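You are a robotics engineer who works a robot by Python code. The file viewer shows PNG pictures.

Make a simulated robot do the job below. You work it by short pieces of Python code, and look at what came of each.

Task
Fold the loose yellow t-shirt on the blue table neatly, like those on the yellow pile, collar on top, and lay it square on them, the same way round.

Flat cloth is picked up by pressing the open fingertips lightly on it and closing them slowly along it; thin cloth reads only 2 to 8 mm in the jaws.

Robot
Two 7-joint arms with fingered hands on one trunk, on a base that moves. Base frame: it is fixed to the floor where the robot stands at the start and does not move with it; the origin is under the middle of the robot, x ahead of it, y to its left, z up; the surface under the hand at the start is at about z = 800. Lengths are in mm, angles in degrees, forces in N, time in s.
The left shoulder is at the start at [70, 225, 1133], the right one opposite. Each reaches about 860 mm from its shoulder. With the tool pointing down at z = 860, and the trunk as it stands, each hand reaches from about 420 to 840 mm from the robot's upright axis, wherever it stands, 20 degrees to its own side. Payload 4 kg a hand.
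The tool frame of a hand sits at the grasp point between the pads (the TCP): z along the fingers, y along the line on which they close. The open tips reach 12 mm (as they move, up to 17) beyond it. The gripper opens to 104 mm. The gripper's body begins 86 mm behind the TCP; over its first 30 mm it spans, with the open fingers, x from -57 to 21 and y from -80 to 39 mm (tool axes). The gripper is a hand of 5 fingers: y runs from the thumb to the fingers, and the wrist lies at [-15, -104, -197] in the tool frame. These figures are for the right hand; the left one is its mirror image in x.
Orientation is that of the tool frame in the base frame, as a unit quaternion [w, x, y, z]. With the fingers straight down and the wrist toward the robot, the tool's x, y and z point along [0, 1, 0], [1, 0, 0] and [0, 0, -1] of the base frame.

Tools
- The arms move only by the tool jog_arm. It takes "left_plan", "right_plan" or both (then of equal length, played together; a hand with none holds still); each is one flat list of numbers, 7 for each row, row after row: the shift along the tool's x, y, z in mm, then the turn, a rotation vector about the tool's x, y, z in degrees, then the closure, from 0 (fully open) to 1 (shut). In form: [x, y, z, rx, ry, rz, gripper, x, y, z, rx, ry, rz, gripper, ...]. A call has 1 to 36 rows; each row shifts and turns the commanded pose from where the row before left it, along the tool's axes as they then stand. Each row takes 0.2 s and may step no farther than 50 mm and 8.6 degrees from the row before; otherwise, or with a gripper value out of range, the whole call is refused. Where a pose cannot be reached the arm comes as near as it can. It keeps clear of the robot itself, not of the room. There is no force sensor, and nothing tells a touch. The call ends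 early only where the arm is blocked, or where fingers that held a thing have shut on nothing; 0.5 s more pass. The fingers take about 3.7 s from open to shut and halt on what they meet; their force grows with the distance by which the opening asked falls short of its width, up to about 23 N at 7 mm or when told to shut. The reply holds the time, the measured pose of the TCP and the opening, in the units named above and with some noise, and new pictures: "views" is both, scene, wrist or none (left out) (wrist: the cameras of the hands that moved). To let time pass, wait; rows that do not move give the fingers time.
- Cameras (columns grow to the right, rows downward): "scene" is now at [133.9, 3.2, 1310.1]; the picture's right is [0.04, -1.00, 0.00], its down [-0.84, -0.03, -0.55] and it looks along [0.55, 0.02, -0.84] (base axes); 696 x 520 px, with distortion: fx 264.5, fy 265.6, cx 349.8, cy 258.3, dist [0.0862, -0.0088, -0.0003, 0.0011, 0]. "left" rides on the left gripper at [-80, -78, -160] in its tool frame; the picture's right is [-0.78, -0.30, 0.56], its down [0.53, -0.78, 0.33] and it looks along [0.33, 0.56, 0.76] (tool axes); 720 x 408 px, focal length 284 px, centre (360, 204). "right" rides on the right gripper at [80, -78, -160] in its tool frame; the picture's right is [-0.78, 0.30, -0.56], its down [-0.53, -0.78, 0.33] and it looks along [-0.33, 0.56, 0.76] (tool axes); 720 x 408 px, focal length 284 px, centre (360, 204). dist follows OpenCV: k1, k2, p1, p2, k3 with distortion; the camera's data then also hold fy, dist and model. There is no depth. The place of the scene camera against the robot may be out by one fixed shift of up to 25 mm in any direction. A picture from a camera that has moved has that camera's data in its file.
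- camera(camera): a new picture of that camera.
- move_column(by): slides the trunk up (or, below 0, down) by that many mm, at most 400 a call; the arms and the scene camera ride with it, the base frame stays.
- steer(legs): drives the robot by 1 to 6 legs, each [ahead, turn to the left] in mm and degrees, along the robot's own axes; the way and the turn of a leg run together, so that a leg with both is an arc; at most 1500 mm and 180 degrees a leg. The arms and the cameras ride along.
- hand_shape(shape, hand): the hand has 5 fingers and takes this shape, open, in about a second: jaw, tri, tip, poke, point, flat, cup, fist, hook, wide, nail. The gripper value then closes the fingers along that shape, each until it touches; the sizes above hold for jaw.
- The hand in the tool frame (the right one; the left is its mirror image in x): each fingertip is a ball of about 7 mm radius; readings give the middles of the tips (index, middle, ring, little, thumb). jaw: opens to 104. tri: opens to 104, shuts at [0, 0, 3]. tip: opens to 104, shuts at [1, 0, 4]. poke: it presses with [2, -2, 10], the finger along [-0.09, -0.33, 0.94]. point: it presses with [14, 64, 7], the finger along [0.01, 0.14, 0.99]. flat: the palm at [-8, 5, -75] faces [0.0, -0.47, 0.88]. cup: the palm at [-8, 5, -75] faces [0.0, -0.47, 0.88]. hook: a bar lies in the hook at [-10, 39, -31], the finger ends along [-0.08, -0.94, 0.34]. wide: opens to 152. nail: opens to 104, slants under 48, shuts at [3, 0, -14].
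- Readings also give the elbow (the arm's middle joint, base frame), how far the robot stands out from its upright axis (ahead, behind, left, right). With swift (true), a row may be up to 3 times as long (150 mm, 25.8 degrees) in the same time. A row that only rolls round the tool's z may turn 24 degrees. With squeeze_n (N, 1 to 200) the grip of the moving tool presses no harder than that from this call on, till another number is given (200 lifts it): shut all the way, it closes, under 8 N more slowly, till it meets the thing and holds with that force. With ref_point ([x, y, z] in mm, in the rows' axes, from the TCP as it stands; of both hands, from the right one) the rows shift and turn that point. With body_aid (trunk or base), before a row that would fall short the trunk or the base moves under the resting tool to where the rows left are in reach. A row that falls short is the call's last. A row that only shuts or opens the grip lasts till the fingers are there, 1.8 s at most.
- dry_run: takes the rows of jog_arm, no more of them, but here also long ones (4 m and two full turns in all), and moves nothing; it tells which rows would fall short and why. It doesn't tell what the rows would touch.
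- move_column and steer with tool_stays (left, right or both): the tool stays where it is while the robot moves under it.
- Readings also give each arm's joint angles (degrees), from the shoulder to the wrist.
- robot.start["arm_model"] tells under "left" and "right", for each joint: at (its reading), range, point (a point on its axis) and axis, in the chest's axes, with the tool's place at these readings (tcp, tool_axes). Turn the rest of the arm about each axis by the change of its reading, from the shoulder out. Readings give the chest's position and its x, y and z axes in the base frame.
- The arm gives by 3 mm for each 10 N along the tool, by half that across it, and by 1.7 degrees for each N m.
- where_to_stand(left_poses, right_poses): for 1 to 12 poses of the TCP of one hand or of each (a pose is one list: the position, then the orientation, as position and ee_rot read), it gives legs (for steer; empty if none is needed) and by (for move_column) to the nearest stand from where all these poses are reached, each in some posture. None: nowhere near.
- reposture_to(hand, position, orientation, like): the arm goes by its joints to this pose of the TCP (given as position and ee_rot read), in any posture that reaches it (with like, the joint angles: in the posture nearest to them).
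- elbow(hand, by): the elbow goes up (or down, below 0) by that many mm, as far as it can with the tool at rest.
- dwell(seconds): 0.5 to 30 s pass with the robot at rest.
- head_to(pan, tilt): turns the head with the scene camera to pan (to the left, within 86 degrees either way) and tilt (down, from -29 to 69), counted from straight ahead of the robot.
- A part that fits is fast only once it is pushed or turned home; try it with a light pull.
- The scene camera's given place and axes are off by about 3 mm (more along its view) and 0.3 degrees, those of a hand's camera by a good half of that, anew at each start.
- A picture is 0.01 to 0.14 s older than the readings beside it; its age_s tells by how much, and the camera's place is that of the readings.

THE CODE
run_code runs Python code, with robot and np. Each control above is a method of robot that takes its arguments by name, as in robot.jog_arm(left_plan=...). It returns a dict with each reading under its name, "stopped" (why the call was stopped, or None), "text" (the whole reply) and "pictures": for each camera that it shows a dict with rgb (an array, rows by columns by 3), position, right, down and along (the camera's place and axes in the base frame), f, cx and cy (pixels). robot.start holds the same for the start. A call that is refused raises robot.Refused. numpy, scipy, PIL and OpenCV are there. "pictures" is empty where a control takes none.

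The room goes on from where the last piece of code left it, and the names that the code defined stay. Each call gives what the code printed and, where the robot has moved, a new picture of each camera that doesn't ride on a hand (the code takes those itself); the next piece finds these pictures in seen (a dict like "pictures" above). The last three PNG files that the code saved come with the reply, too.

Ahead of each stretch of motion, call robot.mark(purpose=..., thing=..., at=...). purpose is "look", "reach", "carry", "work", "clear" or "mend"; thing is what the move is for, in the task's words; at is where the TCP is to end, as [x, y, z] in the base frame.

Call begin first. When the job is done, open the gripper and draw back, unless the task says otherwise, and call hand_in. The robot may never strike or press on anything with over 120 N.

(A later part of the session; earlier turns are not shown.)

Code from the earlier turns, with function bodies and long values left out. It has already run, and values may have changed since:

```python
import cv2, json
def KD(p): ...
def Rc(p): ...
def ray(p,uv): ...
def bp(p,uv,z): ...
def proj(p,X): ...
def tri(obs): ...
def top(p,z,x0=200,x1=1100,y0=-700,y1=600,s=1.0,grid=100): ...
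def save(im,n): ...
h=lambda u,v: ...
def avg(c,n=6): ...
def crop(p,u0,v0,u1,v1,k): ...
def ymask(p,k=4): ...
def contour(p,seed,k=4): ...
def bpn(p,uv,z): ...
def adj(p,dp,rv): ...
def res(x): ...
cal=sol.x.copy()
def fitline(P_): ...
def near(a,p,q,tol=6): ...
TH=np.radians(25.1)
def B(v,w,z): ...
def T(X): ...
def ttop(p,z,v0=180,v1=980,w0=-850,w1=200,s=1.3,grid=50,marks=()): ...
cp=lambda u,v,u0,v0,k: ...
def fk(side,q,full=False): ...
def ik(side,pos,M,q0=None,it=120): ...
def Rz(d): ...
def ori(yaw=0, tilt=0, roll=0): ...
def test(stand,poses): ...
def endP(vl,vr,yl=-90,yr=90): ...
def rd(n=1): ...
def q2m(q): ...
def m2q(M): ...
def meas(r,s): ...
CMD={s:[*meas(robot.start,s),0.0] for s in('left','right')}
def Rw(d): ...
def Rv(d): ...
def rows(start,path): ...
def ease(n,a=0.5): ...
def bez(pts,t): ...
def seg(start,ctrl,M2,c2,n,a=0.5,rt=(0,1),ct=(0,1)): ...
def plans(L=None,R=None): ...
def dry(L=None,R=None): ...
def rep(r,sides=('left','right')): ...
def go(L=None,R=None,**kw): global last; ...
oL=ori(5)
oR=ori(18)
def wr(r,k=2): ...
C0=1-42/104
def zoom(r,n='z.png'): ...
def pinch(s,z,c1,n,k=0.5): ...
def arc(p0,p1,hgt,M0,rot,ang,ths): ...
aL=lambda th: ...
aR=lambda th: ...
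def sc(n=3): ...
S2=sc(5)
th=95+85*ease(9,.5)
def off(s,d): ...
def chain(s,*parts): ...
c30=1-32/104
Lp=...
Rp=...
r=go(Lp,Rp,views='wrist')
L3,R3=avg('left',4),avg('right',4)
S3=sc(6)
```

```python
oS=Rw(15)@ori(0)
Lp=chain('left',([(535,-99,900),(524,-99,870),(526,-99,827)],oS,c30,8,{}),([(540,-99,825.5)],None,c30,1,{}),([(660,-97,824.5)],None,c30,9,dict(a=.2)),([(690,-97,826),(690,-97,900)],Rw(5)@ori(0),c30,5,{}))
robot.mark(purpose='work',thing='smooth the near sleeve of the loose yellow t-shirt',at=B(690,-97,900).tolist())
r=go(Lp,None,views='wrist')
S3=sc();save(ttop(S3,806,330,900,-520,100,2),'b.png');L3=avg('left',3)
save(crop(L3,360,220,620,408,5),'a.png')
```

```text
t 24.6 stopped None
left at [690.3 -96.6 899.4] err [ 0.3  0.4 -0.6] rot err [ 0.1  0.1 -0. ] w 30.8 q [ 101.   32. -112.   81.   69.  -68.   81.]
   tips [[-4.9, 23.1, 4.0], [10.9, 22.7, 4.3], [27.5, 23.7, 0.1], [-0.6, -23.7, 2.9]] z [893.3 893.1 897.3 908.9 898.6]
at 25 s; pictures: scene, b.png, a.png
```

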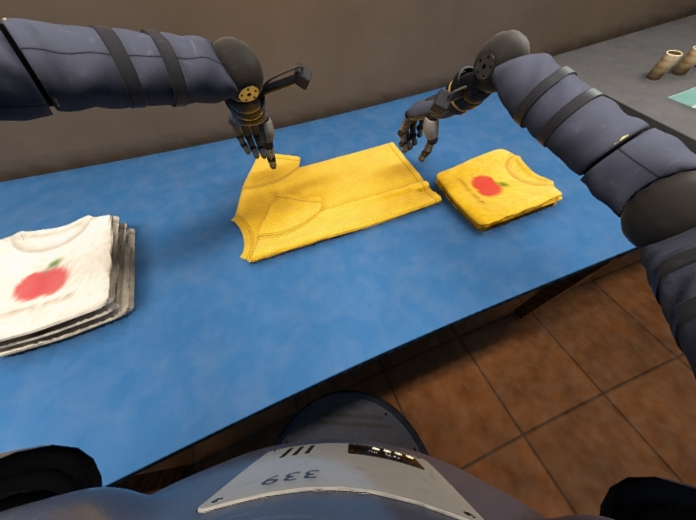

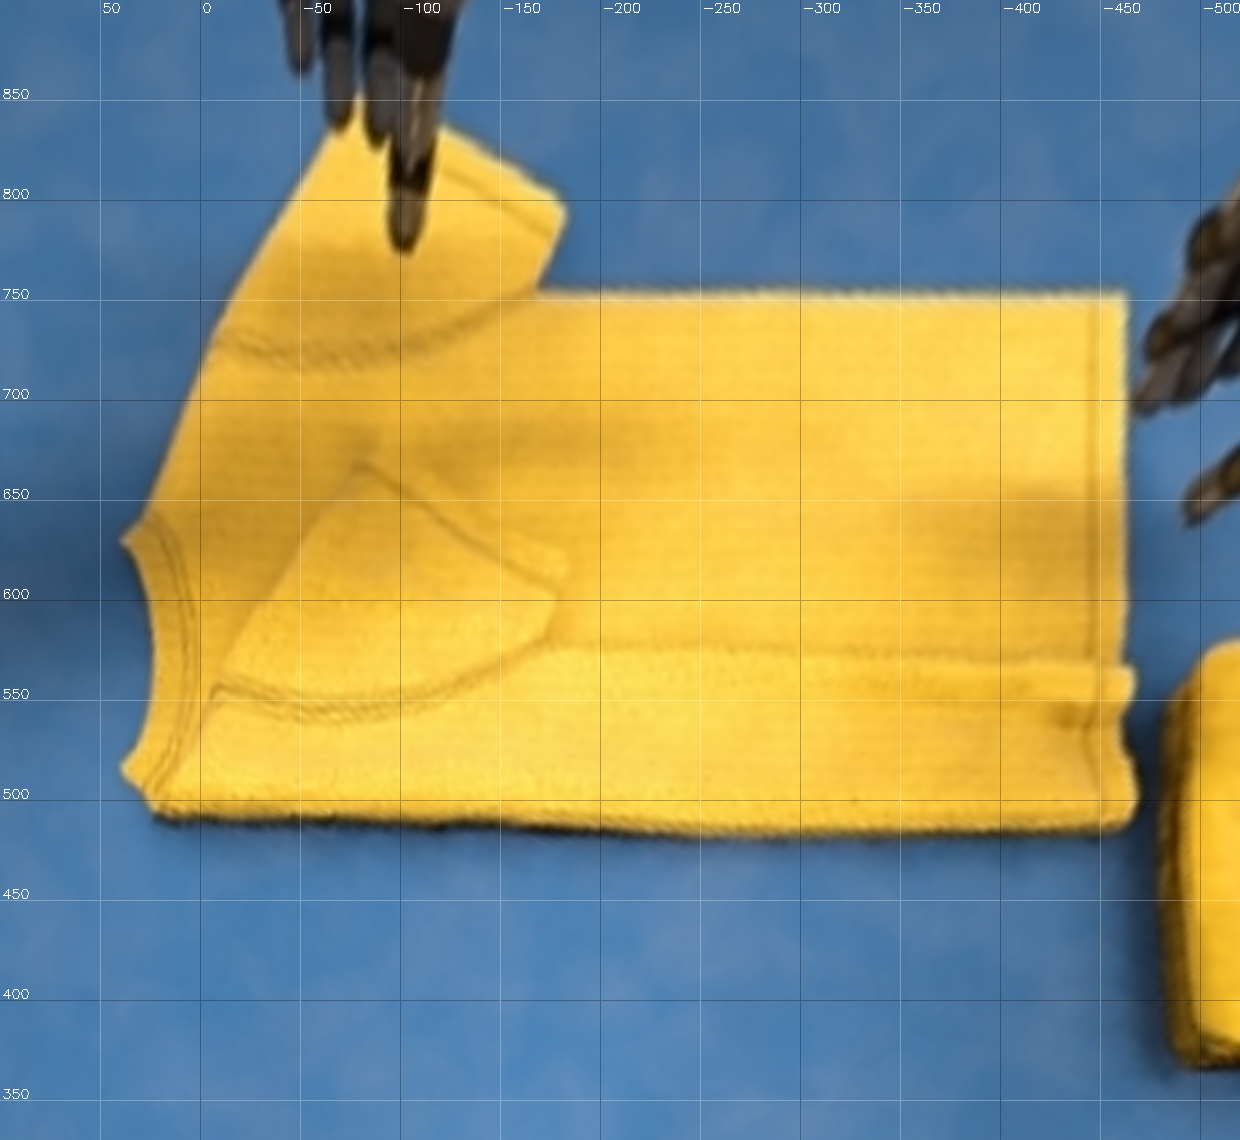

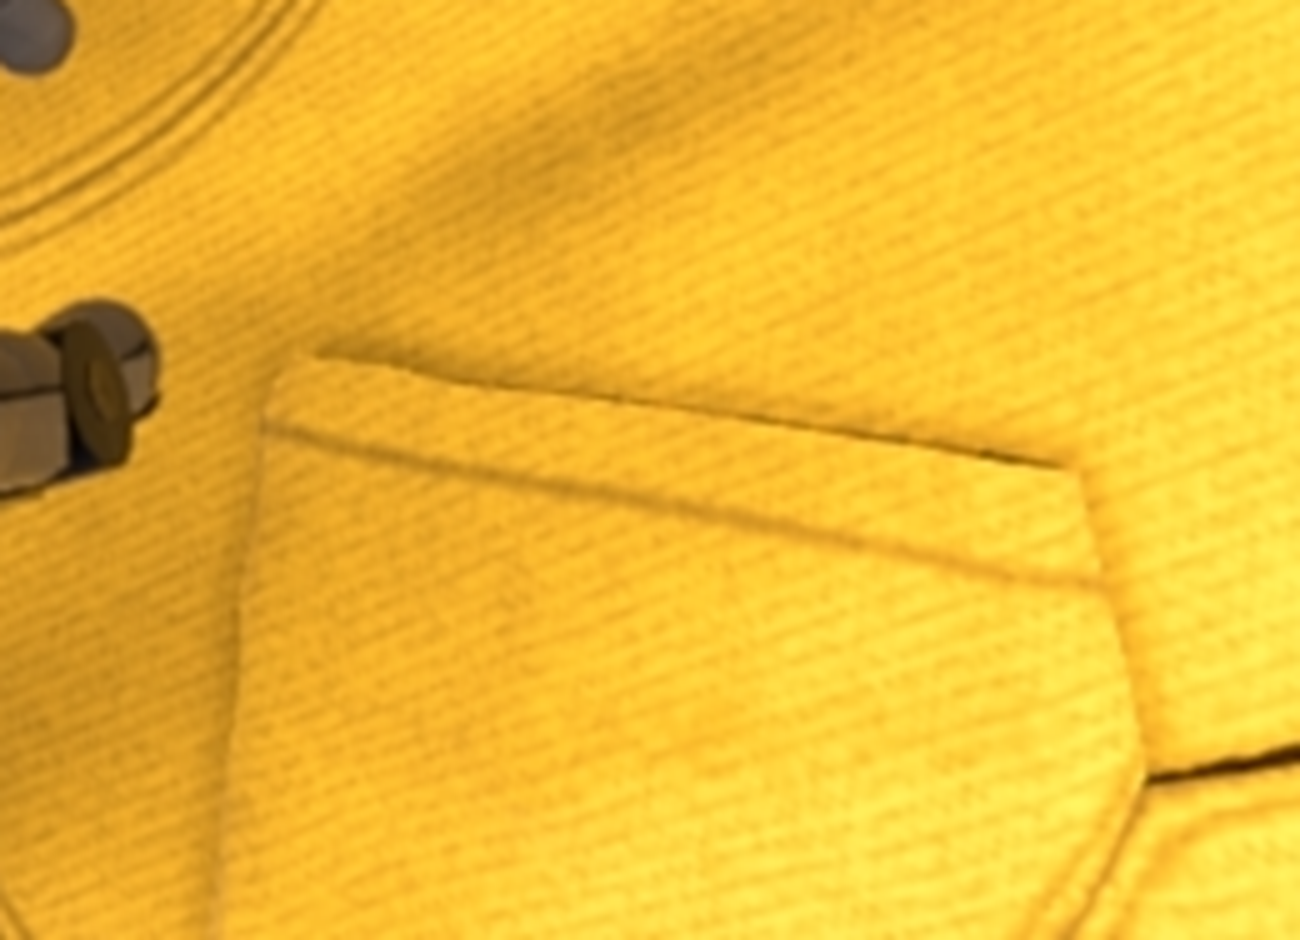

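```python
import re
def stand_now():
    r=last;x,y,hd=r['robot x, y, heading'];c=T(r['chest position']);ax=np.array(r['chest axes'])[0]
    return (c[0],c[1],np.degrees(np.arctan2(ax[1],ax[0])-TH),c[2])
def dr(st,L=None,R=None):
    s0=stand_now();Rr=Rz(s0[2]-st[2])
    f=lambda Q:None if Q is None else [(Rr@(np.array(p,float)-[st[0],st[1],st[3]])+[s0[0],s0[1],s0[3]],Rr@M,1) for p,M in Q]
    t=robot.dry_run(**plans(f(L),f(R)))['text']
    t=' | '.join(l for l in t.split('\n') if 'fingertips' not in l)
    return re.sub(r'; (no clear|the last pose|it does|with body_aid|another)[^)]*','',t)[:330]
print(stand_now())
oLf=ori(25);oRf=ori(10)
farL=[((700,-90,900),ori(10)),((818,-78,812),oLf),((680,-80,920),Rw(-20)@oLf),((550,-80,832),Rw(-40)@oLf)]
farR=[((650,-430,900),ori(10)),((731,-430,812),oRf),((680,-430,860),Rw(-20)@oRf),((640,-430,832),Rw(-40)@oRf)]
for st in [(20,-200,0,1133),(20,-200,-8,1133),(20,-240,-5,1133),(30,-240,0,1133),(30,-160,-5,1133),(20,-280,-5,1133),(20,-240,-5,1080)]:
    print(st,dr(st,farL,farR))
def half(yl,yr,tl=25,tr=35):
    oL_,oR_=ori(yl),ori(yr)
    return ([((560,-50,920),ori(yl/2)),((505,0,815),oL_),((505,-110,960),oL_),((505,-220,1020),Rv(tl/2)@oL_),((505,-340,950),Rv(tl*.8)@oL_),((505,-430,845),Rv(tl)@oL_)],
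            [((660,-200,920),ori(yr/2)),((662,-5,815),oR_),((662,-110,960),oR_),((662,-220,1020),Rv(tr/2)@oR_),((662,-340,950),Rv(tr*.8)@oR_),((662,-430,845),Rv(tr)@oR_)])
print('half')
for st in [(20,-200,0,1133),(20,-200,8,1133),(20,-240,8,1133),(20,-160,0,1133),(20,-240,20,1133),(20,-200,5,1220)]:
    print(st,dr(st,*half(-55,50)))
```

```text
(np.float64(0.132976822175653), np.float64(0.04813693762657495), np.float64(-25.1), np.float64(1131.6))
(20, -200, 0, 1133) left hand would fall short: row 2 (row 2: the arm is stretched; short by 13.0 mm and 1.0 degrees)
(20, -200, -8, 1133) every row is in reach
(20, -240, -5, 1133) every row is in reach
(30, -240, 0, 1133) every row is in reach
(30, -160, -5, 1133) every row is in reach
(20, -280, -5, 1133) every row is in reach
(20, -240, -5, 1080) every row is in reach
half
(20, -200, 0, 1133) left hand would fall short: row 6 (row 6: the arm would meet the robot's body; short by 19.0 mm and 1.0 degrees)
(20, -200, 8, 1133) left hand would fall short: row 6 (row 6: the arm would meet the robot's body; short by 85.0 mm and 3.0 degrees)
(20, -240, 8, 1133) left hand would fall short: row 6 (row 6: the arm would meet the robot's body; short by 35.0 mm and 1.0 degrees)
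(20, -160, 0, 1133) left hand would fall short: row 6 (row 6: the arm would meet the robot's body; short by 66.0 mm and 3.0 degrees)
(20, -240, 20, 1133) left hand would fall short: row 6 (row 6: the arm would meet the robot's body; short by 140.0 mm and 5.0 degrees)
(20, -200, 5, 1220) left hand would fall short: row 6 (row 6: the arm would meet the robot's body; short by 66.0 mm and 3.0 degrees)
at 25 s; pictures: scene
```

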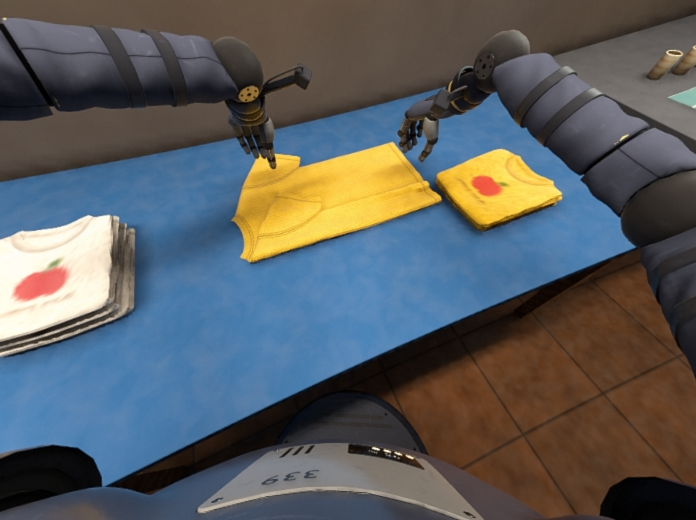

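```python
def carry(yl,yr):
    oL_,oR_=ori(yl),ori(yr)
    return ([((520,-300,920),ori(yl)),((505,-415,815),oL_),((490,-330,1000),oL_),((385,-470,1110),oL_),((385,-570,980),oL_),((385,-670,855),oL_)],
            [((660,-400,920),ori(yr)),((662,-415,815),oR_),((647,-330,1000),oR_),((542,-470,1110),oR_),((542,-570,980),oR_),((542,-670,855),oR_)])
for st in [(25,-240,0,1133),(25,-240,-4,1133),(25,-270,0,1133),(25,-270,-4,1133),(25,-300,0,1133),(25,-220,-4,1133)]:
    print(st,'\n  far',dr(st,farL,farR),'\n  half',dr(st,*half(-55,50)))
print('carry')
for st in [(25,-250,-20,1133),(25,-250,-30,1133),(25,-250,-30,1220),(25,-250,-40,1220)]:
    for y in[(0,0),(-25,15)]: print(st,y,dr(st,*carry(*y)))
```

```text
(25, -240, 0, 1133) 
  far every row is in reach 
  half right hand would fall short: row 2 (row 2: the arm would meet the robot's body; short by 19.0 mm and 2.0 degrees)
(25, -240, -4, 1133) 
  far every row is in reach 
  half right hand would fall short: row 2, 3 (row 2: the arm would meet the robot's body; short by 50.0 mm and 6.0 degrees)
(25, -270, 0, 1133) 
  far every row is in reach 
  half right hand would fall short: row 2, 3 (row 2: the arm would meet the robot's body; short by 49.0 mm and 5.0 degrees)
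(25, -270, -4, 1133) 
  far every row is in reach 
  half right hand would fall short: row 2, 3 (row 2: the arm would meet the robot's body; short by 80.0 mm and 9.0 degrees)
(25, -300, 0, 1133) 
  far every row is in reach 
  half right hand would fall short: row 2, 3 (row 2: the arm would meet the robot's body; short by 79.0 mm and 9.0 degrees)
(25, -220, -4, 1133) 
  far every row is in reach 
  half right hand would fall short: row 2 (row 2: the arm would meet the robot's body; short by 32.0 mm and 4.0 degrees)
carry
(25, -250, -20, 1133) (0, 0) left hand would fall short: row 6 (row 6: the arm would meet the robot's body; short by 124.0 mm and 0.0 degrees)
(25, -250, -20, 1133) (-25, 15) left hand would fall short: row 6 (row 6: the arm would meet the robot's body; short by 41.0 mm and 0.0 degrees)
(25, -250, -30, 1133) (0, 0) left hand would fall short: row 6 (row 6: the arm would meet the robot's body; short by 10.0 mm and 0.0 degrees)
(25, -250, -30, 1133) (-25, 15) every row is in reach
(25, -250, -30, 1220) (0, 0) left hand would fall short: row 6 (row 6: the arm would meet the robot's body; short by 28.0 mm and 0.0 degrees)
(25, -250, -30, 1220) (-25, 15) every row is in reach
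(25, -250, -40, 1220) (0, 0) left hand would fall short: row 6 (row 6: the arm would meet the other arm; short by 61.0 mm and 0.0 degrees) | right hand would fall short: row 1, 2, 3, 4 (row 1: the arm would meet the robot's body; short by 40.0 mm and 0.0 degrees)
(25, -250, -40, 1220) (-25, 15) right hand would fall short: row 1, 2, 3, 4 (row 1: the arm would meet the robot's body; short by 40.0 mm and 1.0 degrees)
at 25 s; pictures: scene
```

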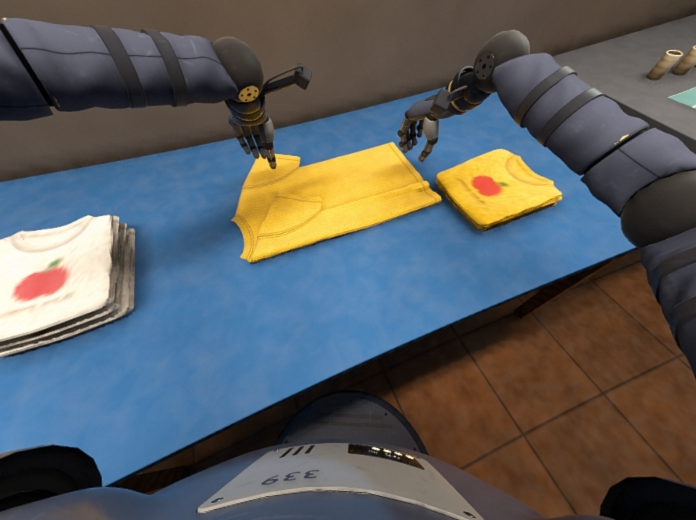

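```python
print(last['stands out'],T(last['right_elbow']),T(last['left_elbow']))
robot.mark(purpose='look',thing='free floor to the right of the robot',at=last['right_position'] if isinstance(last['right_position'],list) else list(last['right_position']))
r=robot.head_to(pan=-65,tilt=52);last=r
p=r['pictures']['scene'];im=p['rgb'].copy()
for v,w in[(-315,-620),(-400,-400),(-25,-940),(-200,-900)]:
    for z,c in((0,(0,255,0)),(950,(255,0,0))):
        u=proj(p,B(v,w,z));cv2.circle(im,(int(u[0]),int(u[1])),4,c,-1)
save(im,'a.png')
```

```text
[770.0, 270.0, 460.0, 440.0] [ 176.43388128 -479.0835893  1057.        ] [ 485.75644016  195.3936561  1178.        ]
at 26 s; pictures: scene, a.png
```

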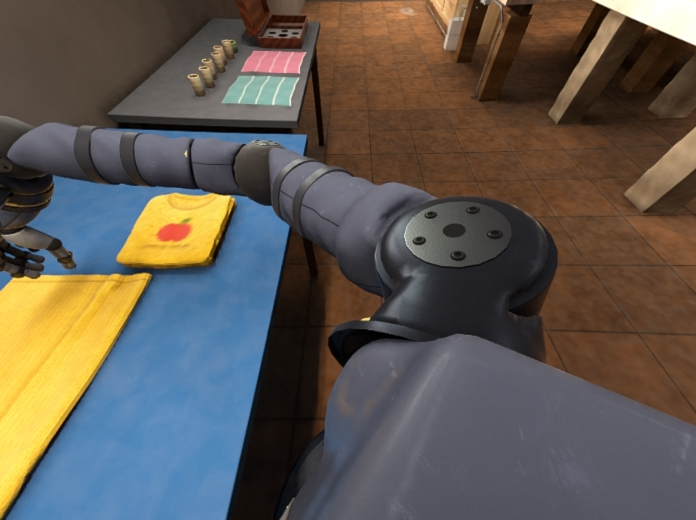

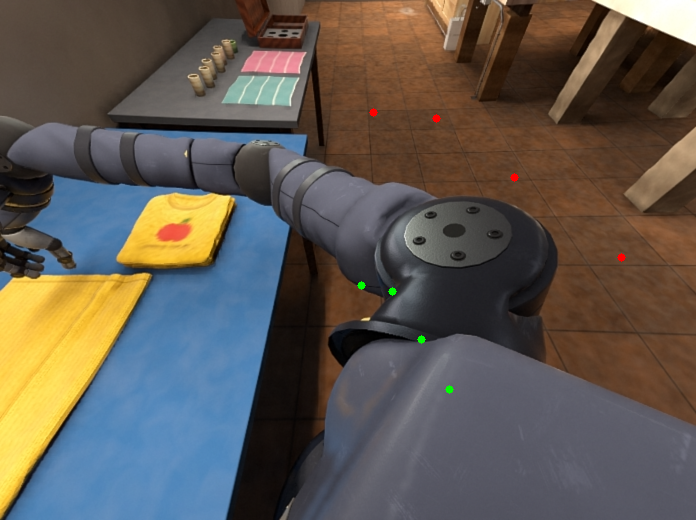

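```python
robot.mark(purpose='reach',thing='far side of the loose yellow t-shirt',at=B(725,-355,900).tolist())
robot.head_to(pan=0,tilt=52)
r=robot.steer(legs=[[0,-62],[215,0],[25,87.5]]);last=r
print(r['text']);print(stand_now())
for s in('left','right'): CMD[s]=[*meas(r,s),CMD[s][2]];print(CMD[s][0])
```

```text
t: 36.3
left_position: [623.5, 293.1, 899.5]
left_ee_rot: [-0.016, 0.321, 0.946, -0.042]
left_gripper_width: 30.8
left_shape: jaw
left_fingertips: [[-4.9, 23.1, 4.0], [10.9, 22.7, 4.3], [27.5, 23.7, 0.1], [42.9, 24.6, -11.6], [-0.6, -23.7, 2.9]]
left_joint angles: [100.5, 31.8, -111.7, 80.6, 69.3, -68.0, 81.0]
left_elbow: [267.0, 309.0, 1178.0]
right_position: [807.3, 10.2, 900.3]
right_ee_rot: [-0.001, 0.169, 0.986, -0.002]
right_gripper_width: 31.9
right_shape: jaw
right_fingertips: [[5.8, 22.8, 3.6], [-10.8, 22.8, 3.7], [-27.5, 22.5, -0.1], [-42.6, 25.5, -12.0], [-0.2, -22.9, 3.6]]
right_joint angles: [74.1, 27.1, -65.1, 63.8, 77.0, -62.8, -12.5]
right_elbow: [614.0, -347.0, 1057.0]
trunk travel left (down, up): [-627.0, 313.0]
robot x, y, heading: [129.4, -195.2, 27.2]
stands out: [770.0, 270.0, 460.0, 440.0]
chest position: [126.7, -195.2, 1131.6]
chest axes: [[0.8879, 0.46, -0.0001], [-0.46, 0.8879, 0.0003], [0.0002, -0.0003, 1.0]]
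head pan, tilt: [-0.1, 52.0]
(np.float64(31.931839514811234), np.float64(-230.51309642881537), np.float64(2.28760604159219), np.float64(1131.6))
[688.95499699   0.93387491 899.5       ]
[ 735.39252555 -333.21939223  900.3       ]
at 36 s; pictures: scene
```

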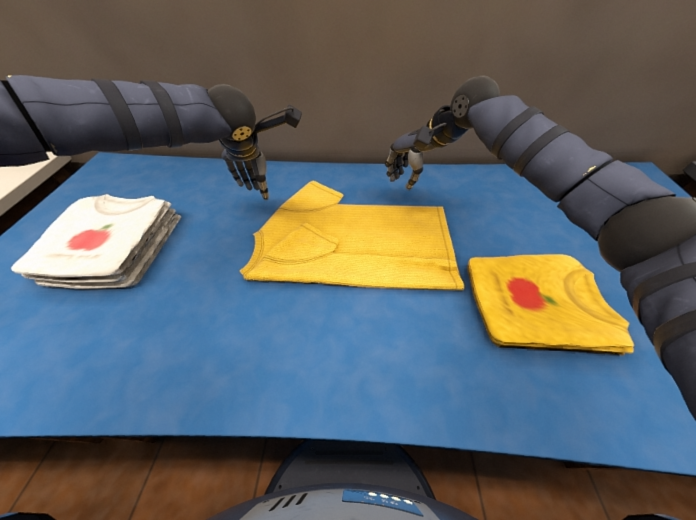

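```python
S4r=avg('scene',6);L4,R4=avg('left',4),avg('right',4)
def sc0(p):
    Rb=Rz(np.degrees(np.arctan2(p['along'][1],p['along'][0]))-2.1)
    return adj(p,Rb@cal[1:4],Rb@cal[4:7])
def sc(n=4): return sc0(avg('scene',n))
S4=sc0(S4r)
save(ttop(S4,804,300,920,-800,100,1.5),'a.png')
save(np.hstack([ttop(p,804,440,920,-520,100,1.2) for p in (L4,R4)]),'b.png')
# pile stereo between the two stands
save(np.hstack([ttop(p,834,330,600,-760,-440,2.2) for p in (S2,S4)]),'c.png')
```

```text
at 36 s; pictures: a.png, b.png, c.png
```

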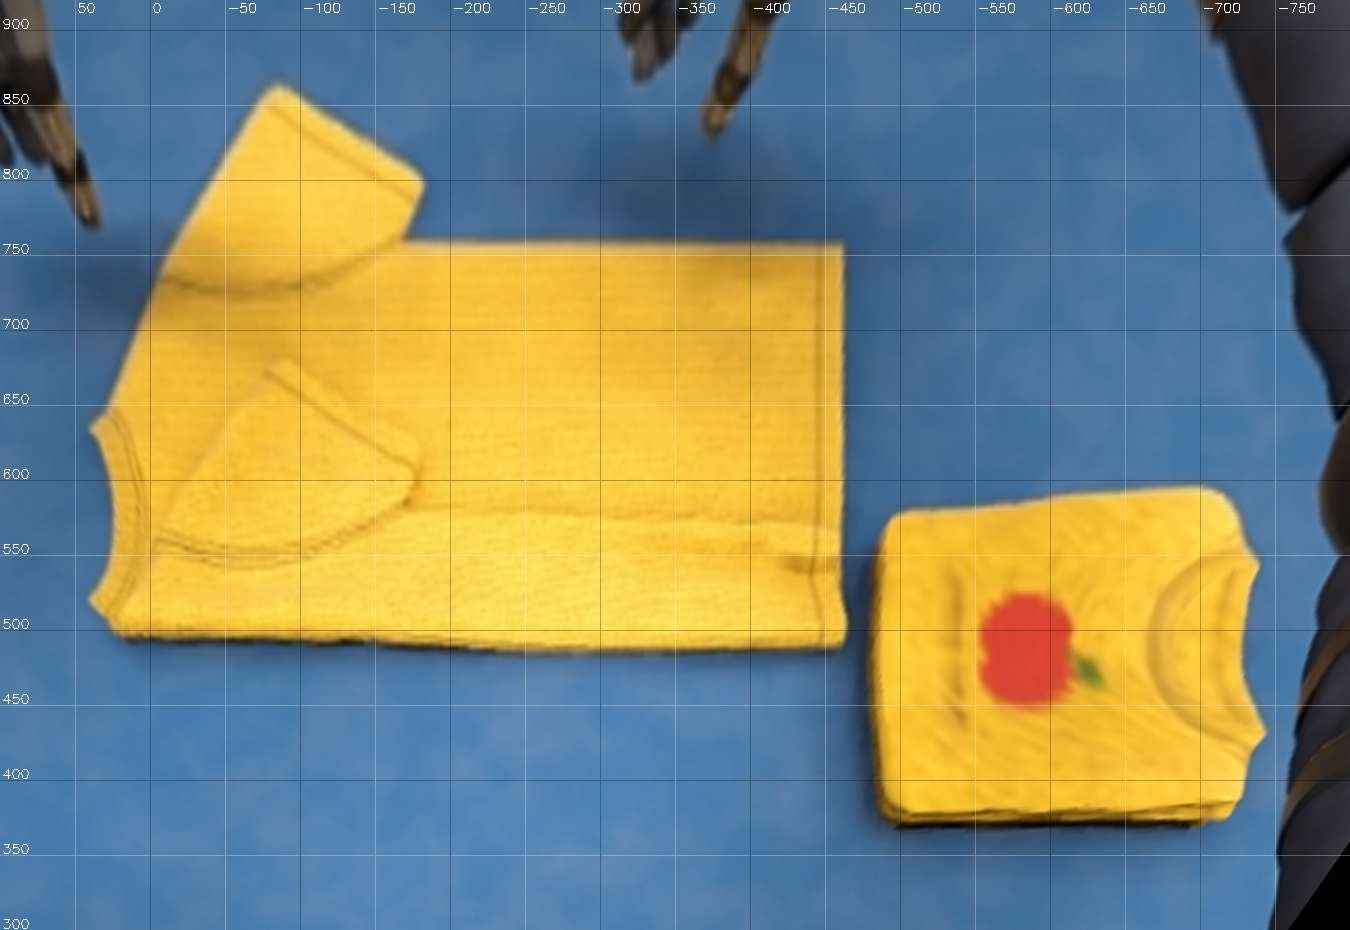

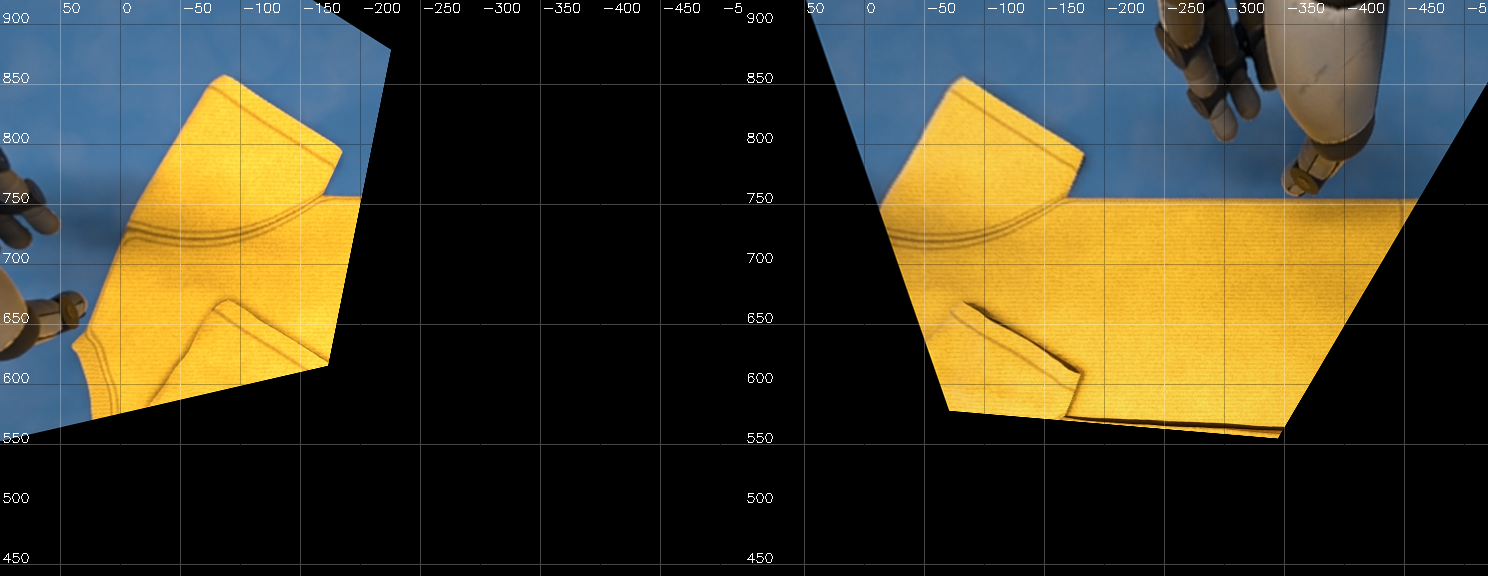

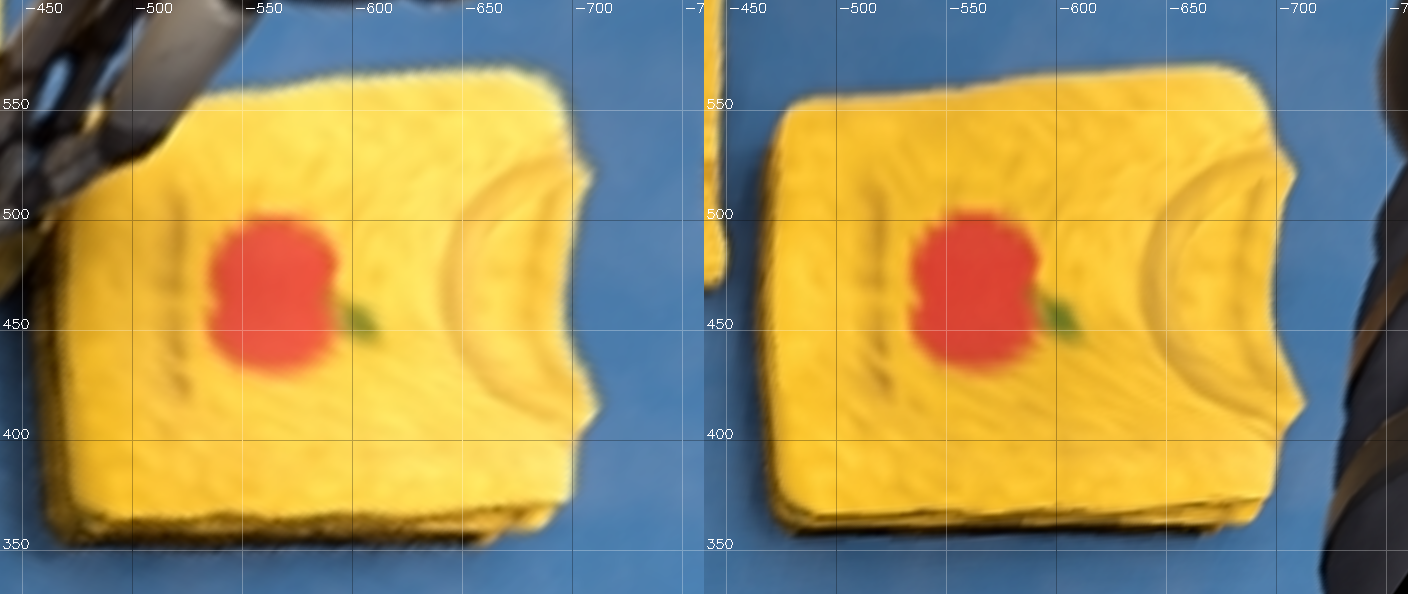

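```python
for g,y in[((833,-84),28),((826,-80),28),((818,-76),28),((826,-82),18)]:
    print(g,y,dr(stand_now(),[((*g,860),ori(y)),((*g,811),ori(y)),((680,-85,920),Rw(-20)@ori(y)),((550,-88,837),Rw(-38)@ori(y))],[((738,-432,860),ori(5)),((738,-432,812),ori(5)),((680,-432,860),Rw(-20)@ori(5)),((640,-432,833),Rw(-38)@ori(5))]))
```

```text
(833, -84) 28 left hand would fall short: row 1, 2 (row 1: the arm is stretched; short by 17.0 mm and 0.0 degrees)
(826, -80) 28 left hand would fall short: row 1, 2 (row 1: the arm is stretched; short by 8.0 mm and 0.0 degrees)
(818, -76) 28 left hand would fall short: row 2 (row 2: the arm is stretched; short by 24.0 mm and 0.0 degrees)
(826, -82) 18 left hand would fall short: row 2 (row 2: the arm is stretched; short by 36.0 mm and 0.0 degrees)
at 36 s; pictures: scene
```

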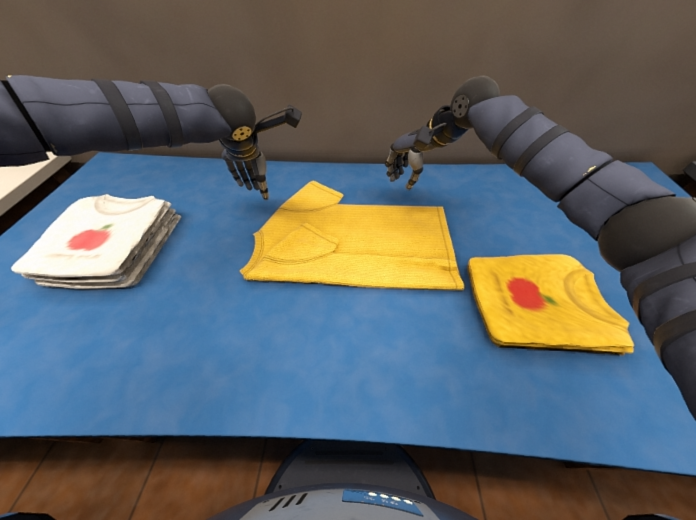

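```python
st=stand_now()
print(ori(28,0,8)[:,2],ori(28,0,-8)[:,2])
for dz,dh in((0,0),(-70,0),(0,-4)):
  for g,y,ro in[((826,-80),28,-7),((820,-77),30,-7),((820,-77),35,-9)]:
    o=ori(y,0,ro)
    print(dz,dh,g,y,dr((st[0],st[1],st[2]+dh,st[3]+dz),[((760,-40,890),o),((*g,860),o),((*g,830),o),((*g,811),o),((680,-85,920),Rw(-20)@o),((550,-88,837),Rw(-38)@o)]))
```

```text
[-0.06533781  0.12288255 -0.99026807] [ 0.06533781 -0.12288255 -0.99026807]
0 0 (826, -80) 28 every row is in reach
0 0 (820, -77) 30 every row is in reach
0 0 (820, -77) 35 every row is in reach
-70 0 (826, -80) 28 every row is in reach
-70 0 (820, -77) 30 every row is in reach
-70 0 (820, -77) 35 every row is in reach
0 -4 (826, -80) 28 every row is in reach
0 -4 (820, -77) 30 every row is in reach
0 -4 (820, -77) 35 every row is in reach
at 36 s; pictures: scene
```

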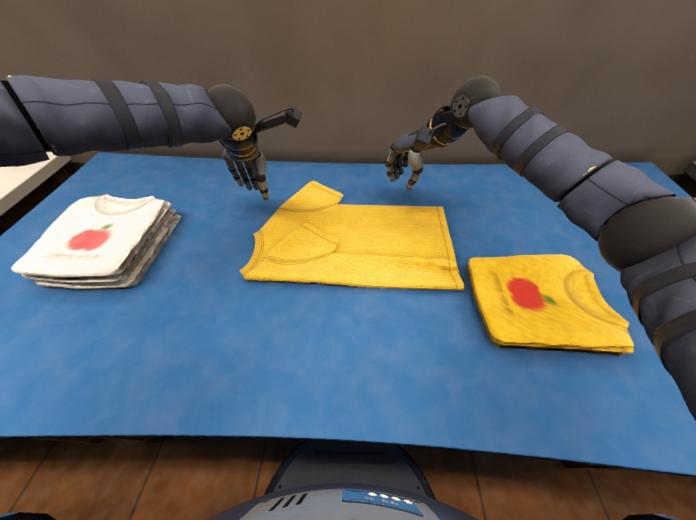

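```python
oL=ori(30,0,-7);oR=ori(5,0,3);gL=np.array([823,-78.]);gR=np.array([737,-434.])
print(oR[:,2])
Lp=chain('left',([(815,-75,895),(*gL,870),(*gL,822)],oL,C0,10,dict(rt=(0,.7),ct=(0,.3))),([(*gL,811.8)],None,C0,3,{}))
Rp=chain('right',([(737,-430,895),(*gR,870),(*gR,822)],oR,C0,10,dict(rt=(0,.7),ct=(0,.3))),([(*gR,811.8)],None,C0,3,{}))
d=robot.dry_run(**plans(Lp,Rp))['text'];print(d[:200])
if d.startswith('every'):
    robot.mark(purpose='reach',thing='far sleeve and hem corner of the loose yellow t-shirt',at=B(*gR,812).tolist())
    r=go(Lp,Rp,views='wrist');zoom(r)
```

```text
[-0.00456138  0.0521368  -0.99862953]
every row is in reach
left fingertips at the last pose, as now bent (base frame): [[796.0, 294.0, 808.0], [783.0, 303.0, 806.0], [769.0, 313.0, 808.0], [756.0, 324.0, 818.0], [765.0, 259.0, 809.0]]
ri
t 39.4 stopped None
left at [822.6 -78.1 813.5] err [-0.4 -0.1  1.7] rot err [-0.1 -0.2  0. ] w 41.2 q [  81.   -3. -104.   17.   71.  -50.   63.]
   tips [[-7.6, 28.4, 4.2], [10.8, 28.2, 3.3], [26.6, 27.6, -0.5], [-0.2, -29.2, 2.5]] z [810.3 808.9 810.7 820.2 811. ]
right at [ 736.6 -434.4  814.1] err [-0.4 -0.4  2.3] rot err [0.  0.  0.2] w 42.0 q [ 65.  37. -68.  73.  52. -56.  36.]
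   tips [[6.6, 27.7, 4.0], [-11.3, 28.4, 3.8], [-27.5, 27.9, -0.3], [0.1, -29.1, 3.2]] z [810.4 809.7 812.9 823.8 810.9]
at 39 s; pictures: scene, z.png
```

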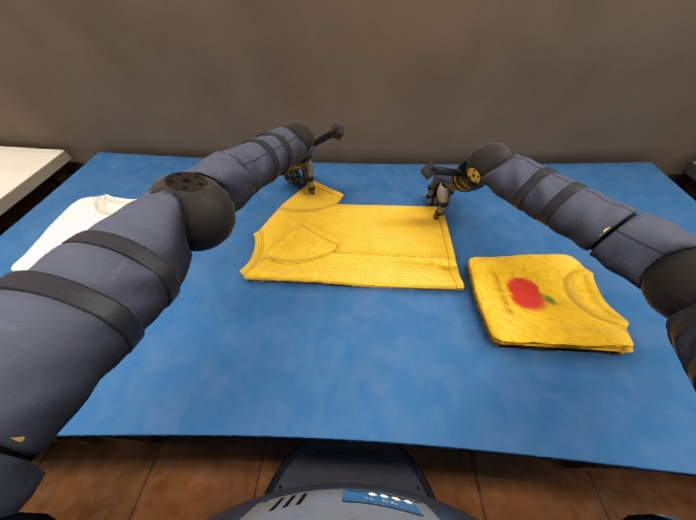

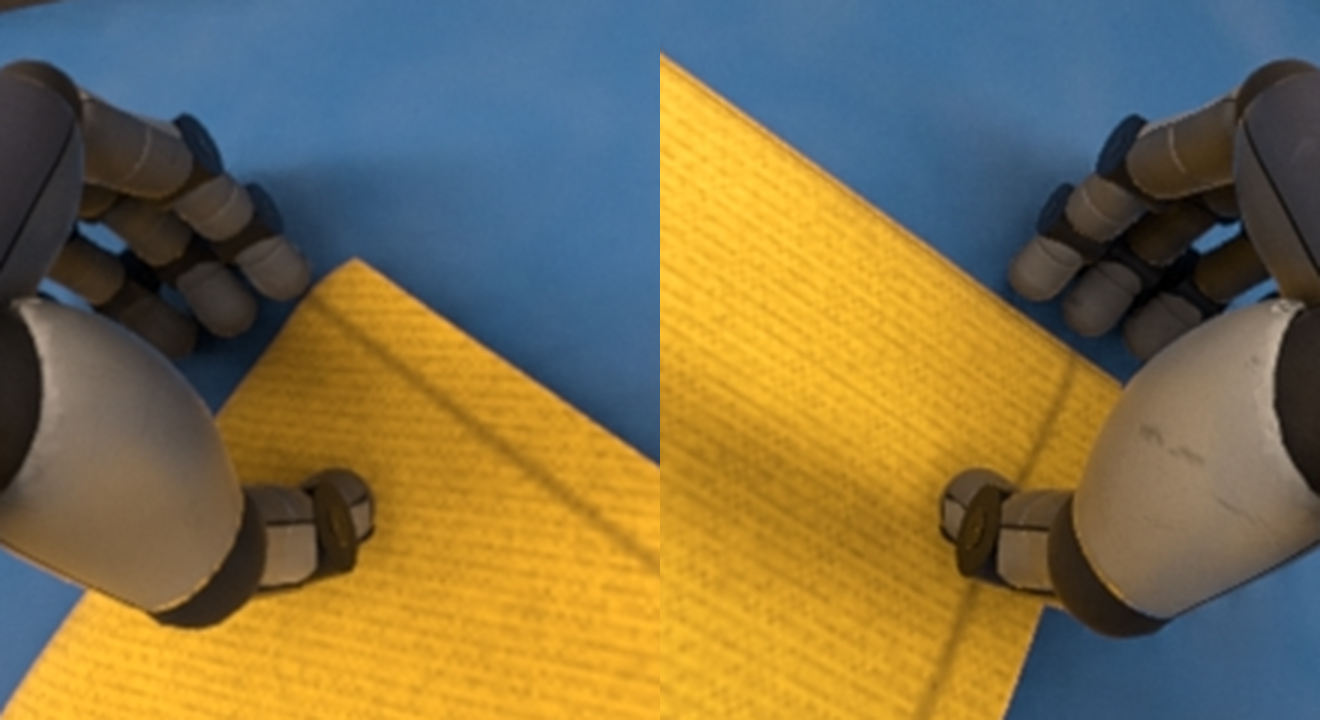

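```python
robot.mark(purpose='work',thing='pinch the far side of the loose yellow t-shirt',at=B(718,-436,812).tolist())
Lp=pinch('left',812.2,1,12,-.47);Rp=pinch('right',812.6,1,12,-.47)
r=go(Lp+[Lp[-1]],Rp+[Rp[-1]],views='wrist');zoom(r)
S5=sc();save(ttop(S5,804,440,920,-520,100,2),'a.png')
```

```text
t 42.5 stopped None
left at [806.1 -87.7 812.4] err [0.2 0.1 0.2] rot err [-0.1 -0.   0. ] w 7.0 q [  83.    4. -107.   34.   66.  -53.   76.]
   tips [[-6.4, 9.3, 2.9], [11.5, 8.1, 1.5], [27.1, 7.0, -0.3], [-0.8, 0.3, -1.0]] z [810.3 809.5 809.3 819.2 813.5]
right at [ 718.1 -435.6  813.9] err [0.8 0.2 1.3] rot err [ 0.1 -0.1  0.2] w 5.6 q [ 63.  40. -68.  79.  50. -57.  39.]
   tips [[4.9, 11.1, 3.8], [-10.3, 9.1, 3.6], [-26.5, 5.9, 0.3], [0.3, -0.5, 0.2]] z [810.4 809.8 812.2 823.9 813.7]
at 43 s; pictures: scene, z.png, a.png
```

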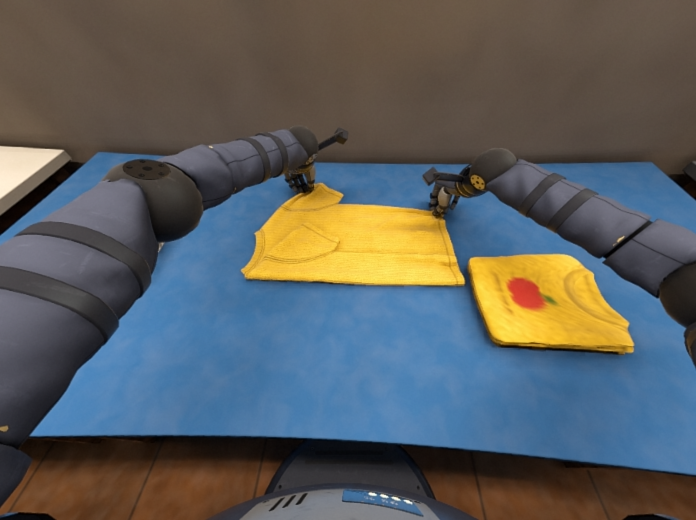

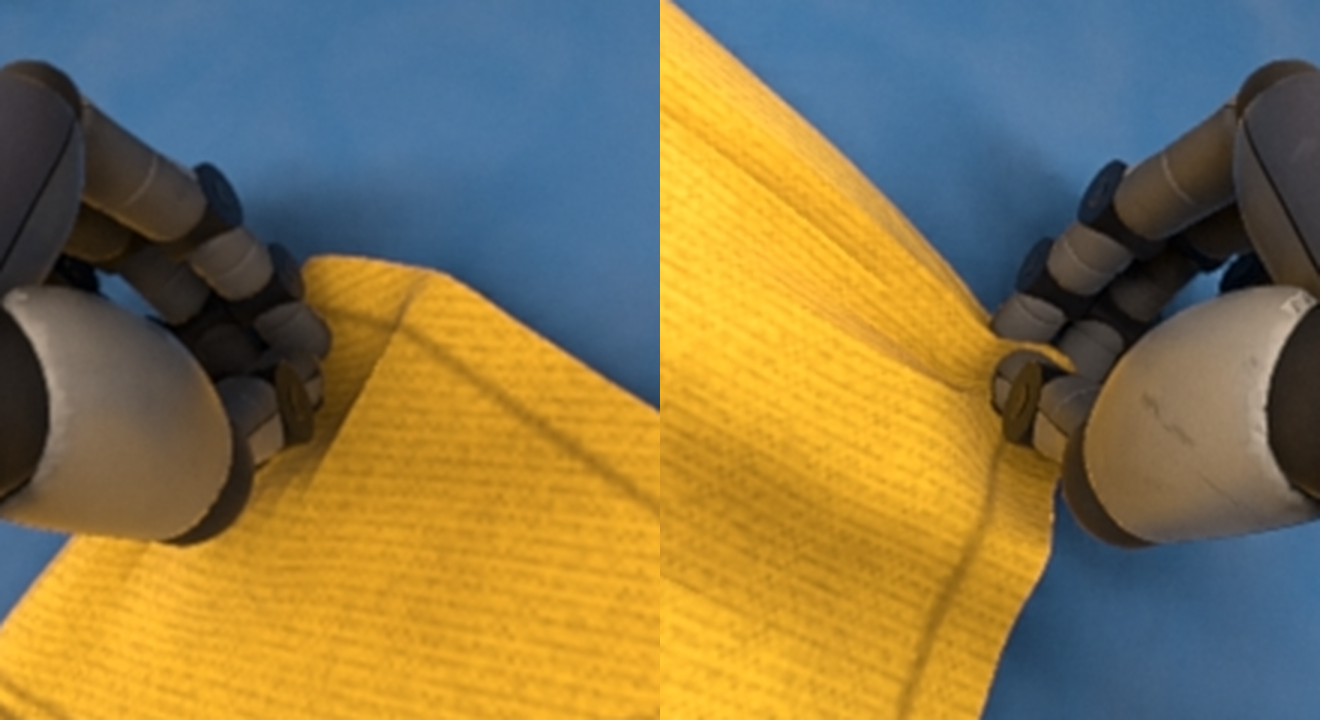

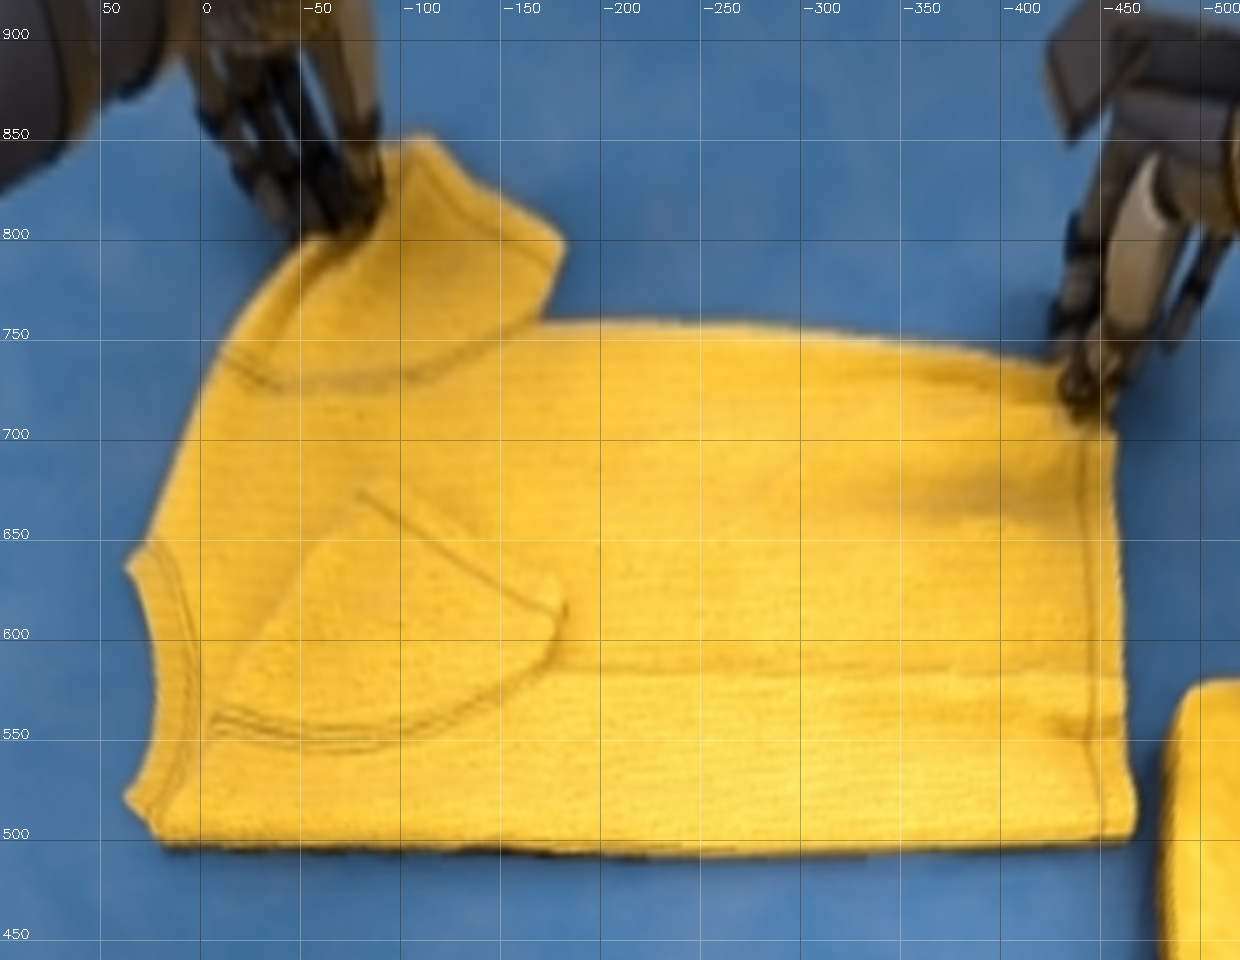

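```python
pL0=np.array(CMD['left'][0]);pR0=np.array(CMD['right'][0])
aL=lambda th:arc(pL0,(559,-85,838),90,oL,Rw,-36,th)
aR=lambda th:arc(pR0,(653,-434,833),28,oR,Rw,-38,th)
th=180*ease(17,.6)
robot.mark(purpose='work',thing='fold the far side of the loose yellow t-shirt inward',at=B(653,-434,833).tolist())
d=robot.dry_run(**plans(aL(th),aR(th)))['text'];print(d[:100])
if d.startswith('every'):
    r=go(aL(th),aR(th),views='wrist')
    S5=sc();save(ttop(S5,808,440,920,-520,100,2),'a.png')
    save(np.vstack([r['pictures'][s]['rgb'] for s in('left','right')]),'c.png')
    save(np.hstack([ttop(r['pictures'][s],808,440,780,-520,100,1.2) for s in('left','right')]),'b.png')
```

```text
every row is in reach
left fingertips at the last pose, as now bent (base frame): [[552.0, 164.0, 84
t 47.4 stopped stopped in row 17 (left hand): the held thing left the tool; the commanded pose is now the measured one
left at [559.4 -84.5 838. ] err [0.4 0.5 0. ] rot err [ 0.   0.2 -0.1] w 0.0 q [  78.   34. -119.  122.   -6.  -98.  142.]
   tips [[-7.2, 3.6, 3.7], [10.4, 3.7, 4.1], [27.1, 4.6, 0.7], [0.4, -5.6, 2.7]] z [839.8 832.7 829.3 834.4 832.9]
right at [ 653.3 -434.5  833.2] err [ 0.3 -0.5  0.2] rot err [-0.1  0.1 -0. ] w 2.0 q [ 36.  54. -61. 110. -18. -47.  82.]
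   tips [[8.7, 9.8, 4.6], [-11.6, 8.2, 2.6], [-27.3, 3.7, 0.8], [0.3, -0.5, 0.2]] z [835.4 836.3 835.2 845.8 832.7]
t: 47.4
left_position: [542.4, 160.8, 838.0]
left_ee_rot: [0.281, 0.298, 0.892, 0.19]
left_gripper_width: 0.0
left_shape: jaw
left_fingertips: [[-7.2, 3.6, 3.7], [10.4, 3.7, 4.1], [27.1, 4.6, 0.7], [41.7, 6.5, -12.1], [0.4, -5.6, 2.7]]
left_joint angles: [78.2, 34.1, -119.0, 122.0, -5.5, -98.0, 142.2]
left_elbow: [252.0, 315.0, 1064.0]
right_position: [775.9, -116.3, 833.2]
right_ee_rot: [0.165, 0.465, 0.824, 0.278]
right_gripper_width: 2.0
right_shape: jaw
right_fingertips: [[8.7, 9.8, 4.6], [-11.6, 8.2, 2.6], [-27.3, 3.7, 0.8], [-43.0, 4.9, -11.4], [0.3, -0.5, 0.2]]
right_joint angles: [35.8, 53.6, -60.6, 110.3, -17.7, -47.0, 82.5]
right_elbow: [526.0, -529.0, 967.0]
left joints allow a turn about the tool's z of: [350.0, -50.0]
right joints allow a turn about the tool's z of: [150.0, -310.0]
trunk travel left (down, up): [-626.0, 314.0]
robot x, y, heading: [129.4, -195.2, 27.1]
stands out: [640.0, 270.0, 470.0, 560.0]
chest position: [126.7, -194.9, 1131.3]
chest axes: [[0.8882, 0.4594, -0.0002], [-0.4594, 0.8882, 0.0001], [0.0002, 0.0, 1.0]]
head pan, tilt: [-0.1, 52.0]
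stopped in row 17 (left hand): the held thing left the tool; the commanded pose is now the measured one
at 47 s; pictures: scene, a.png, c.png, b.png
```

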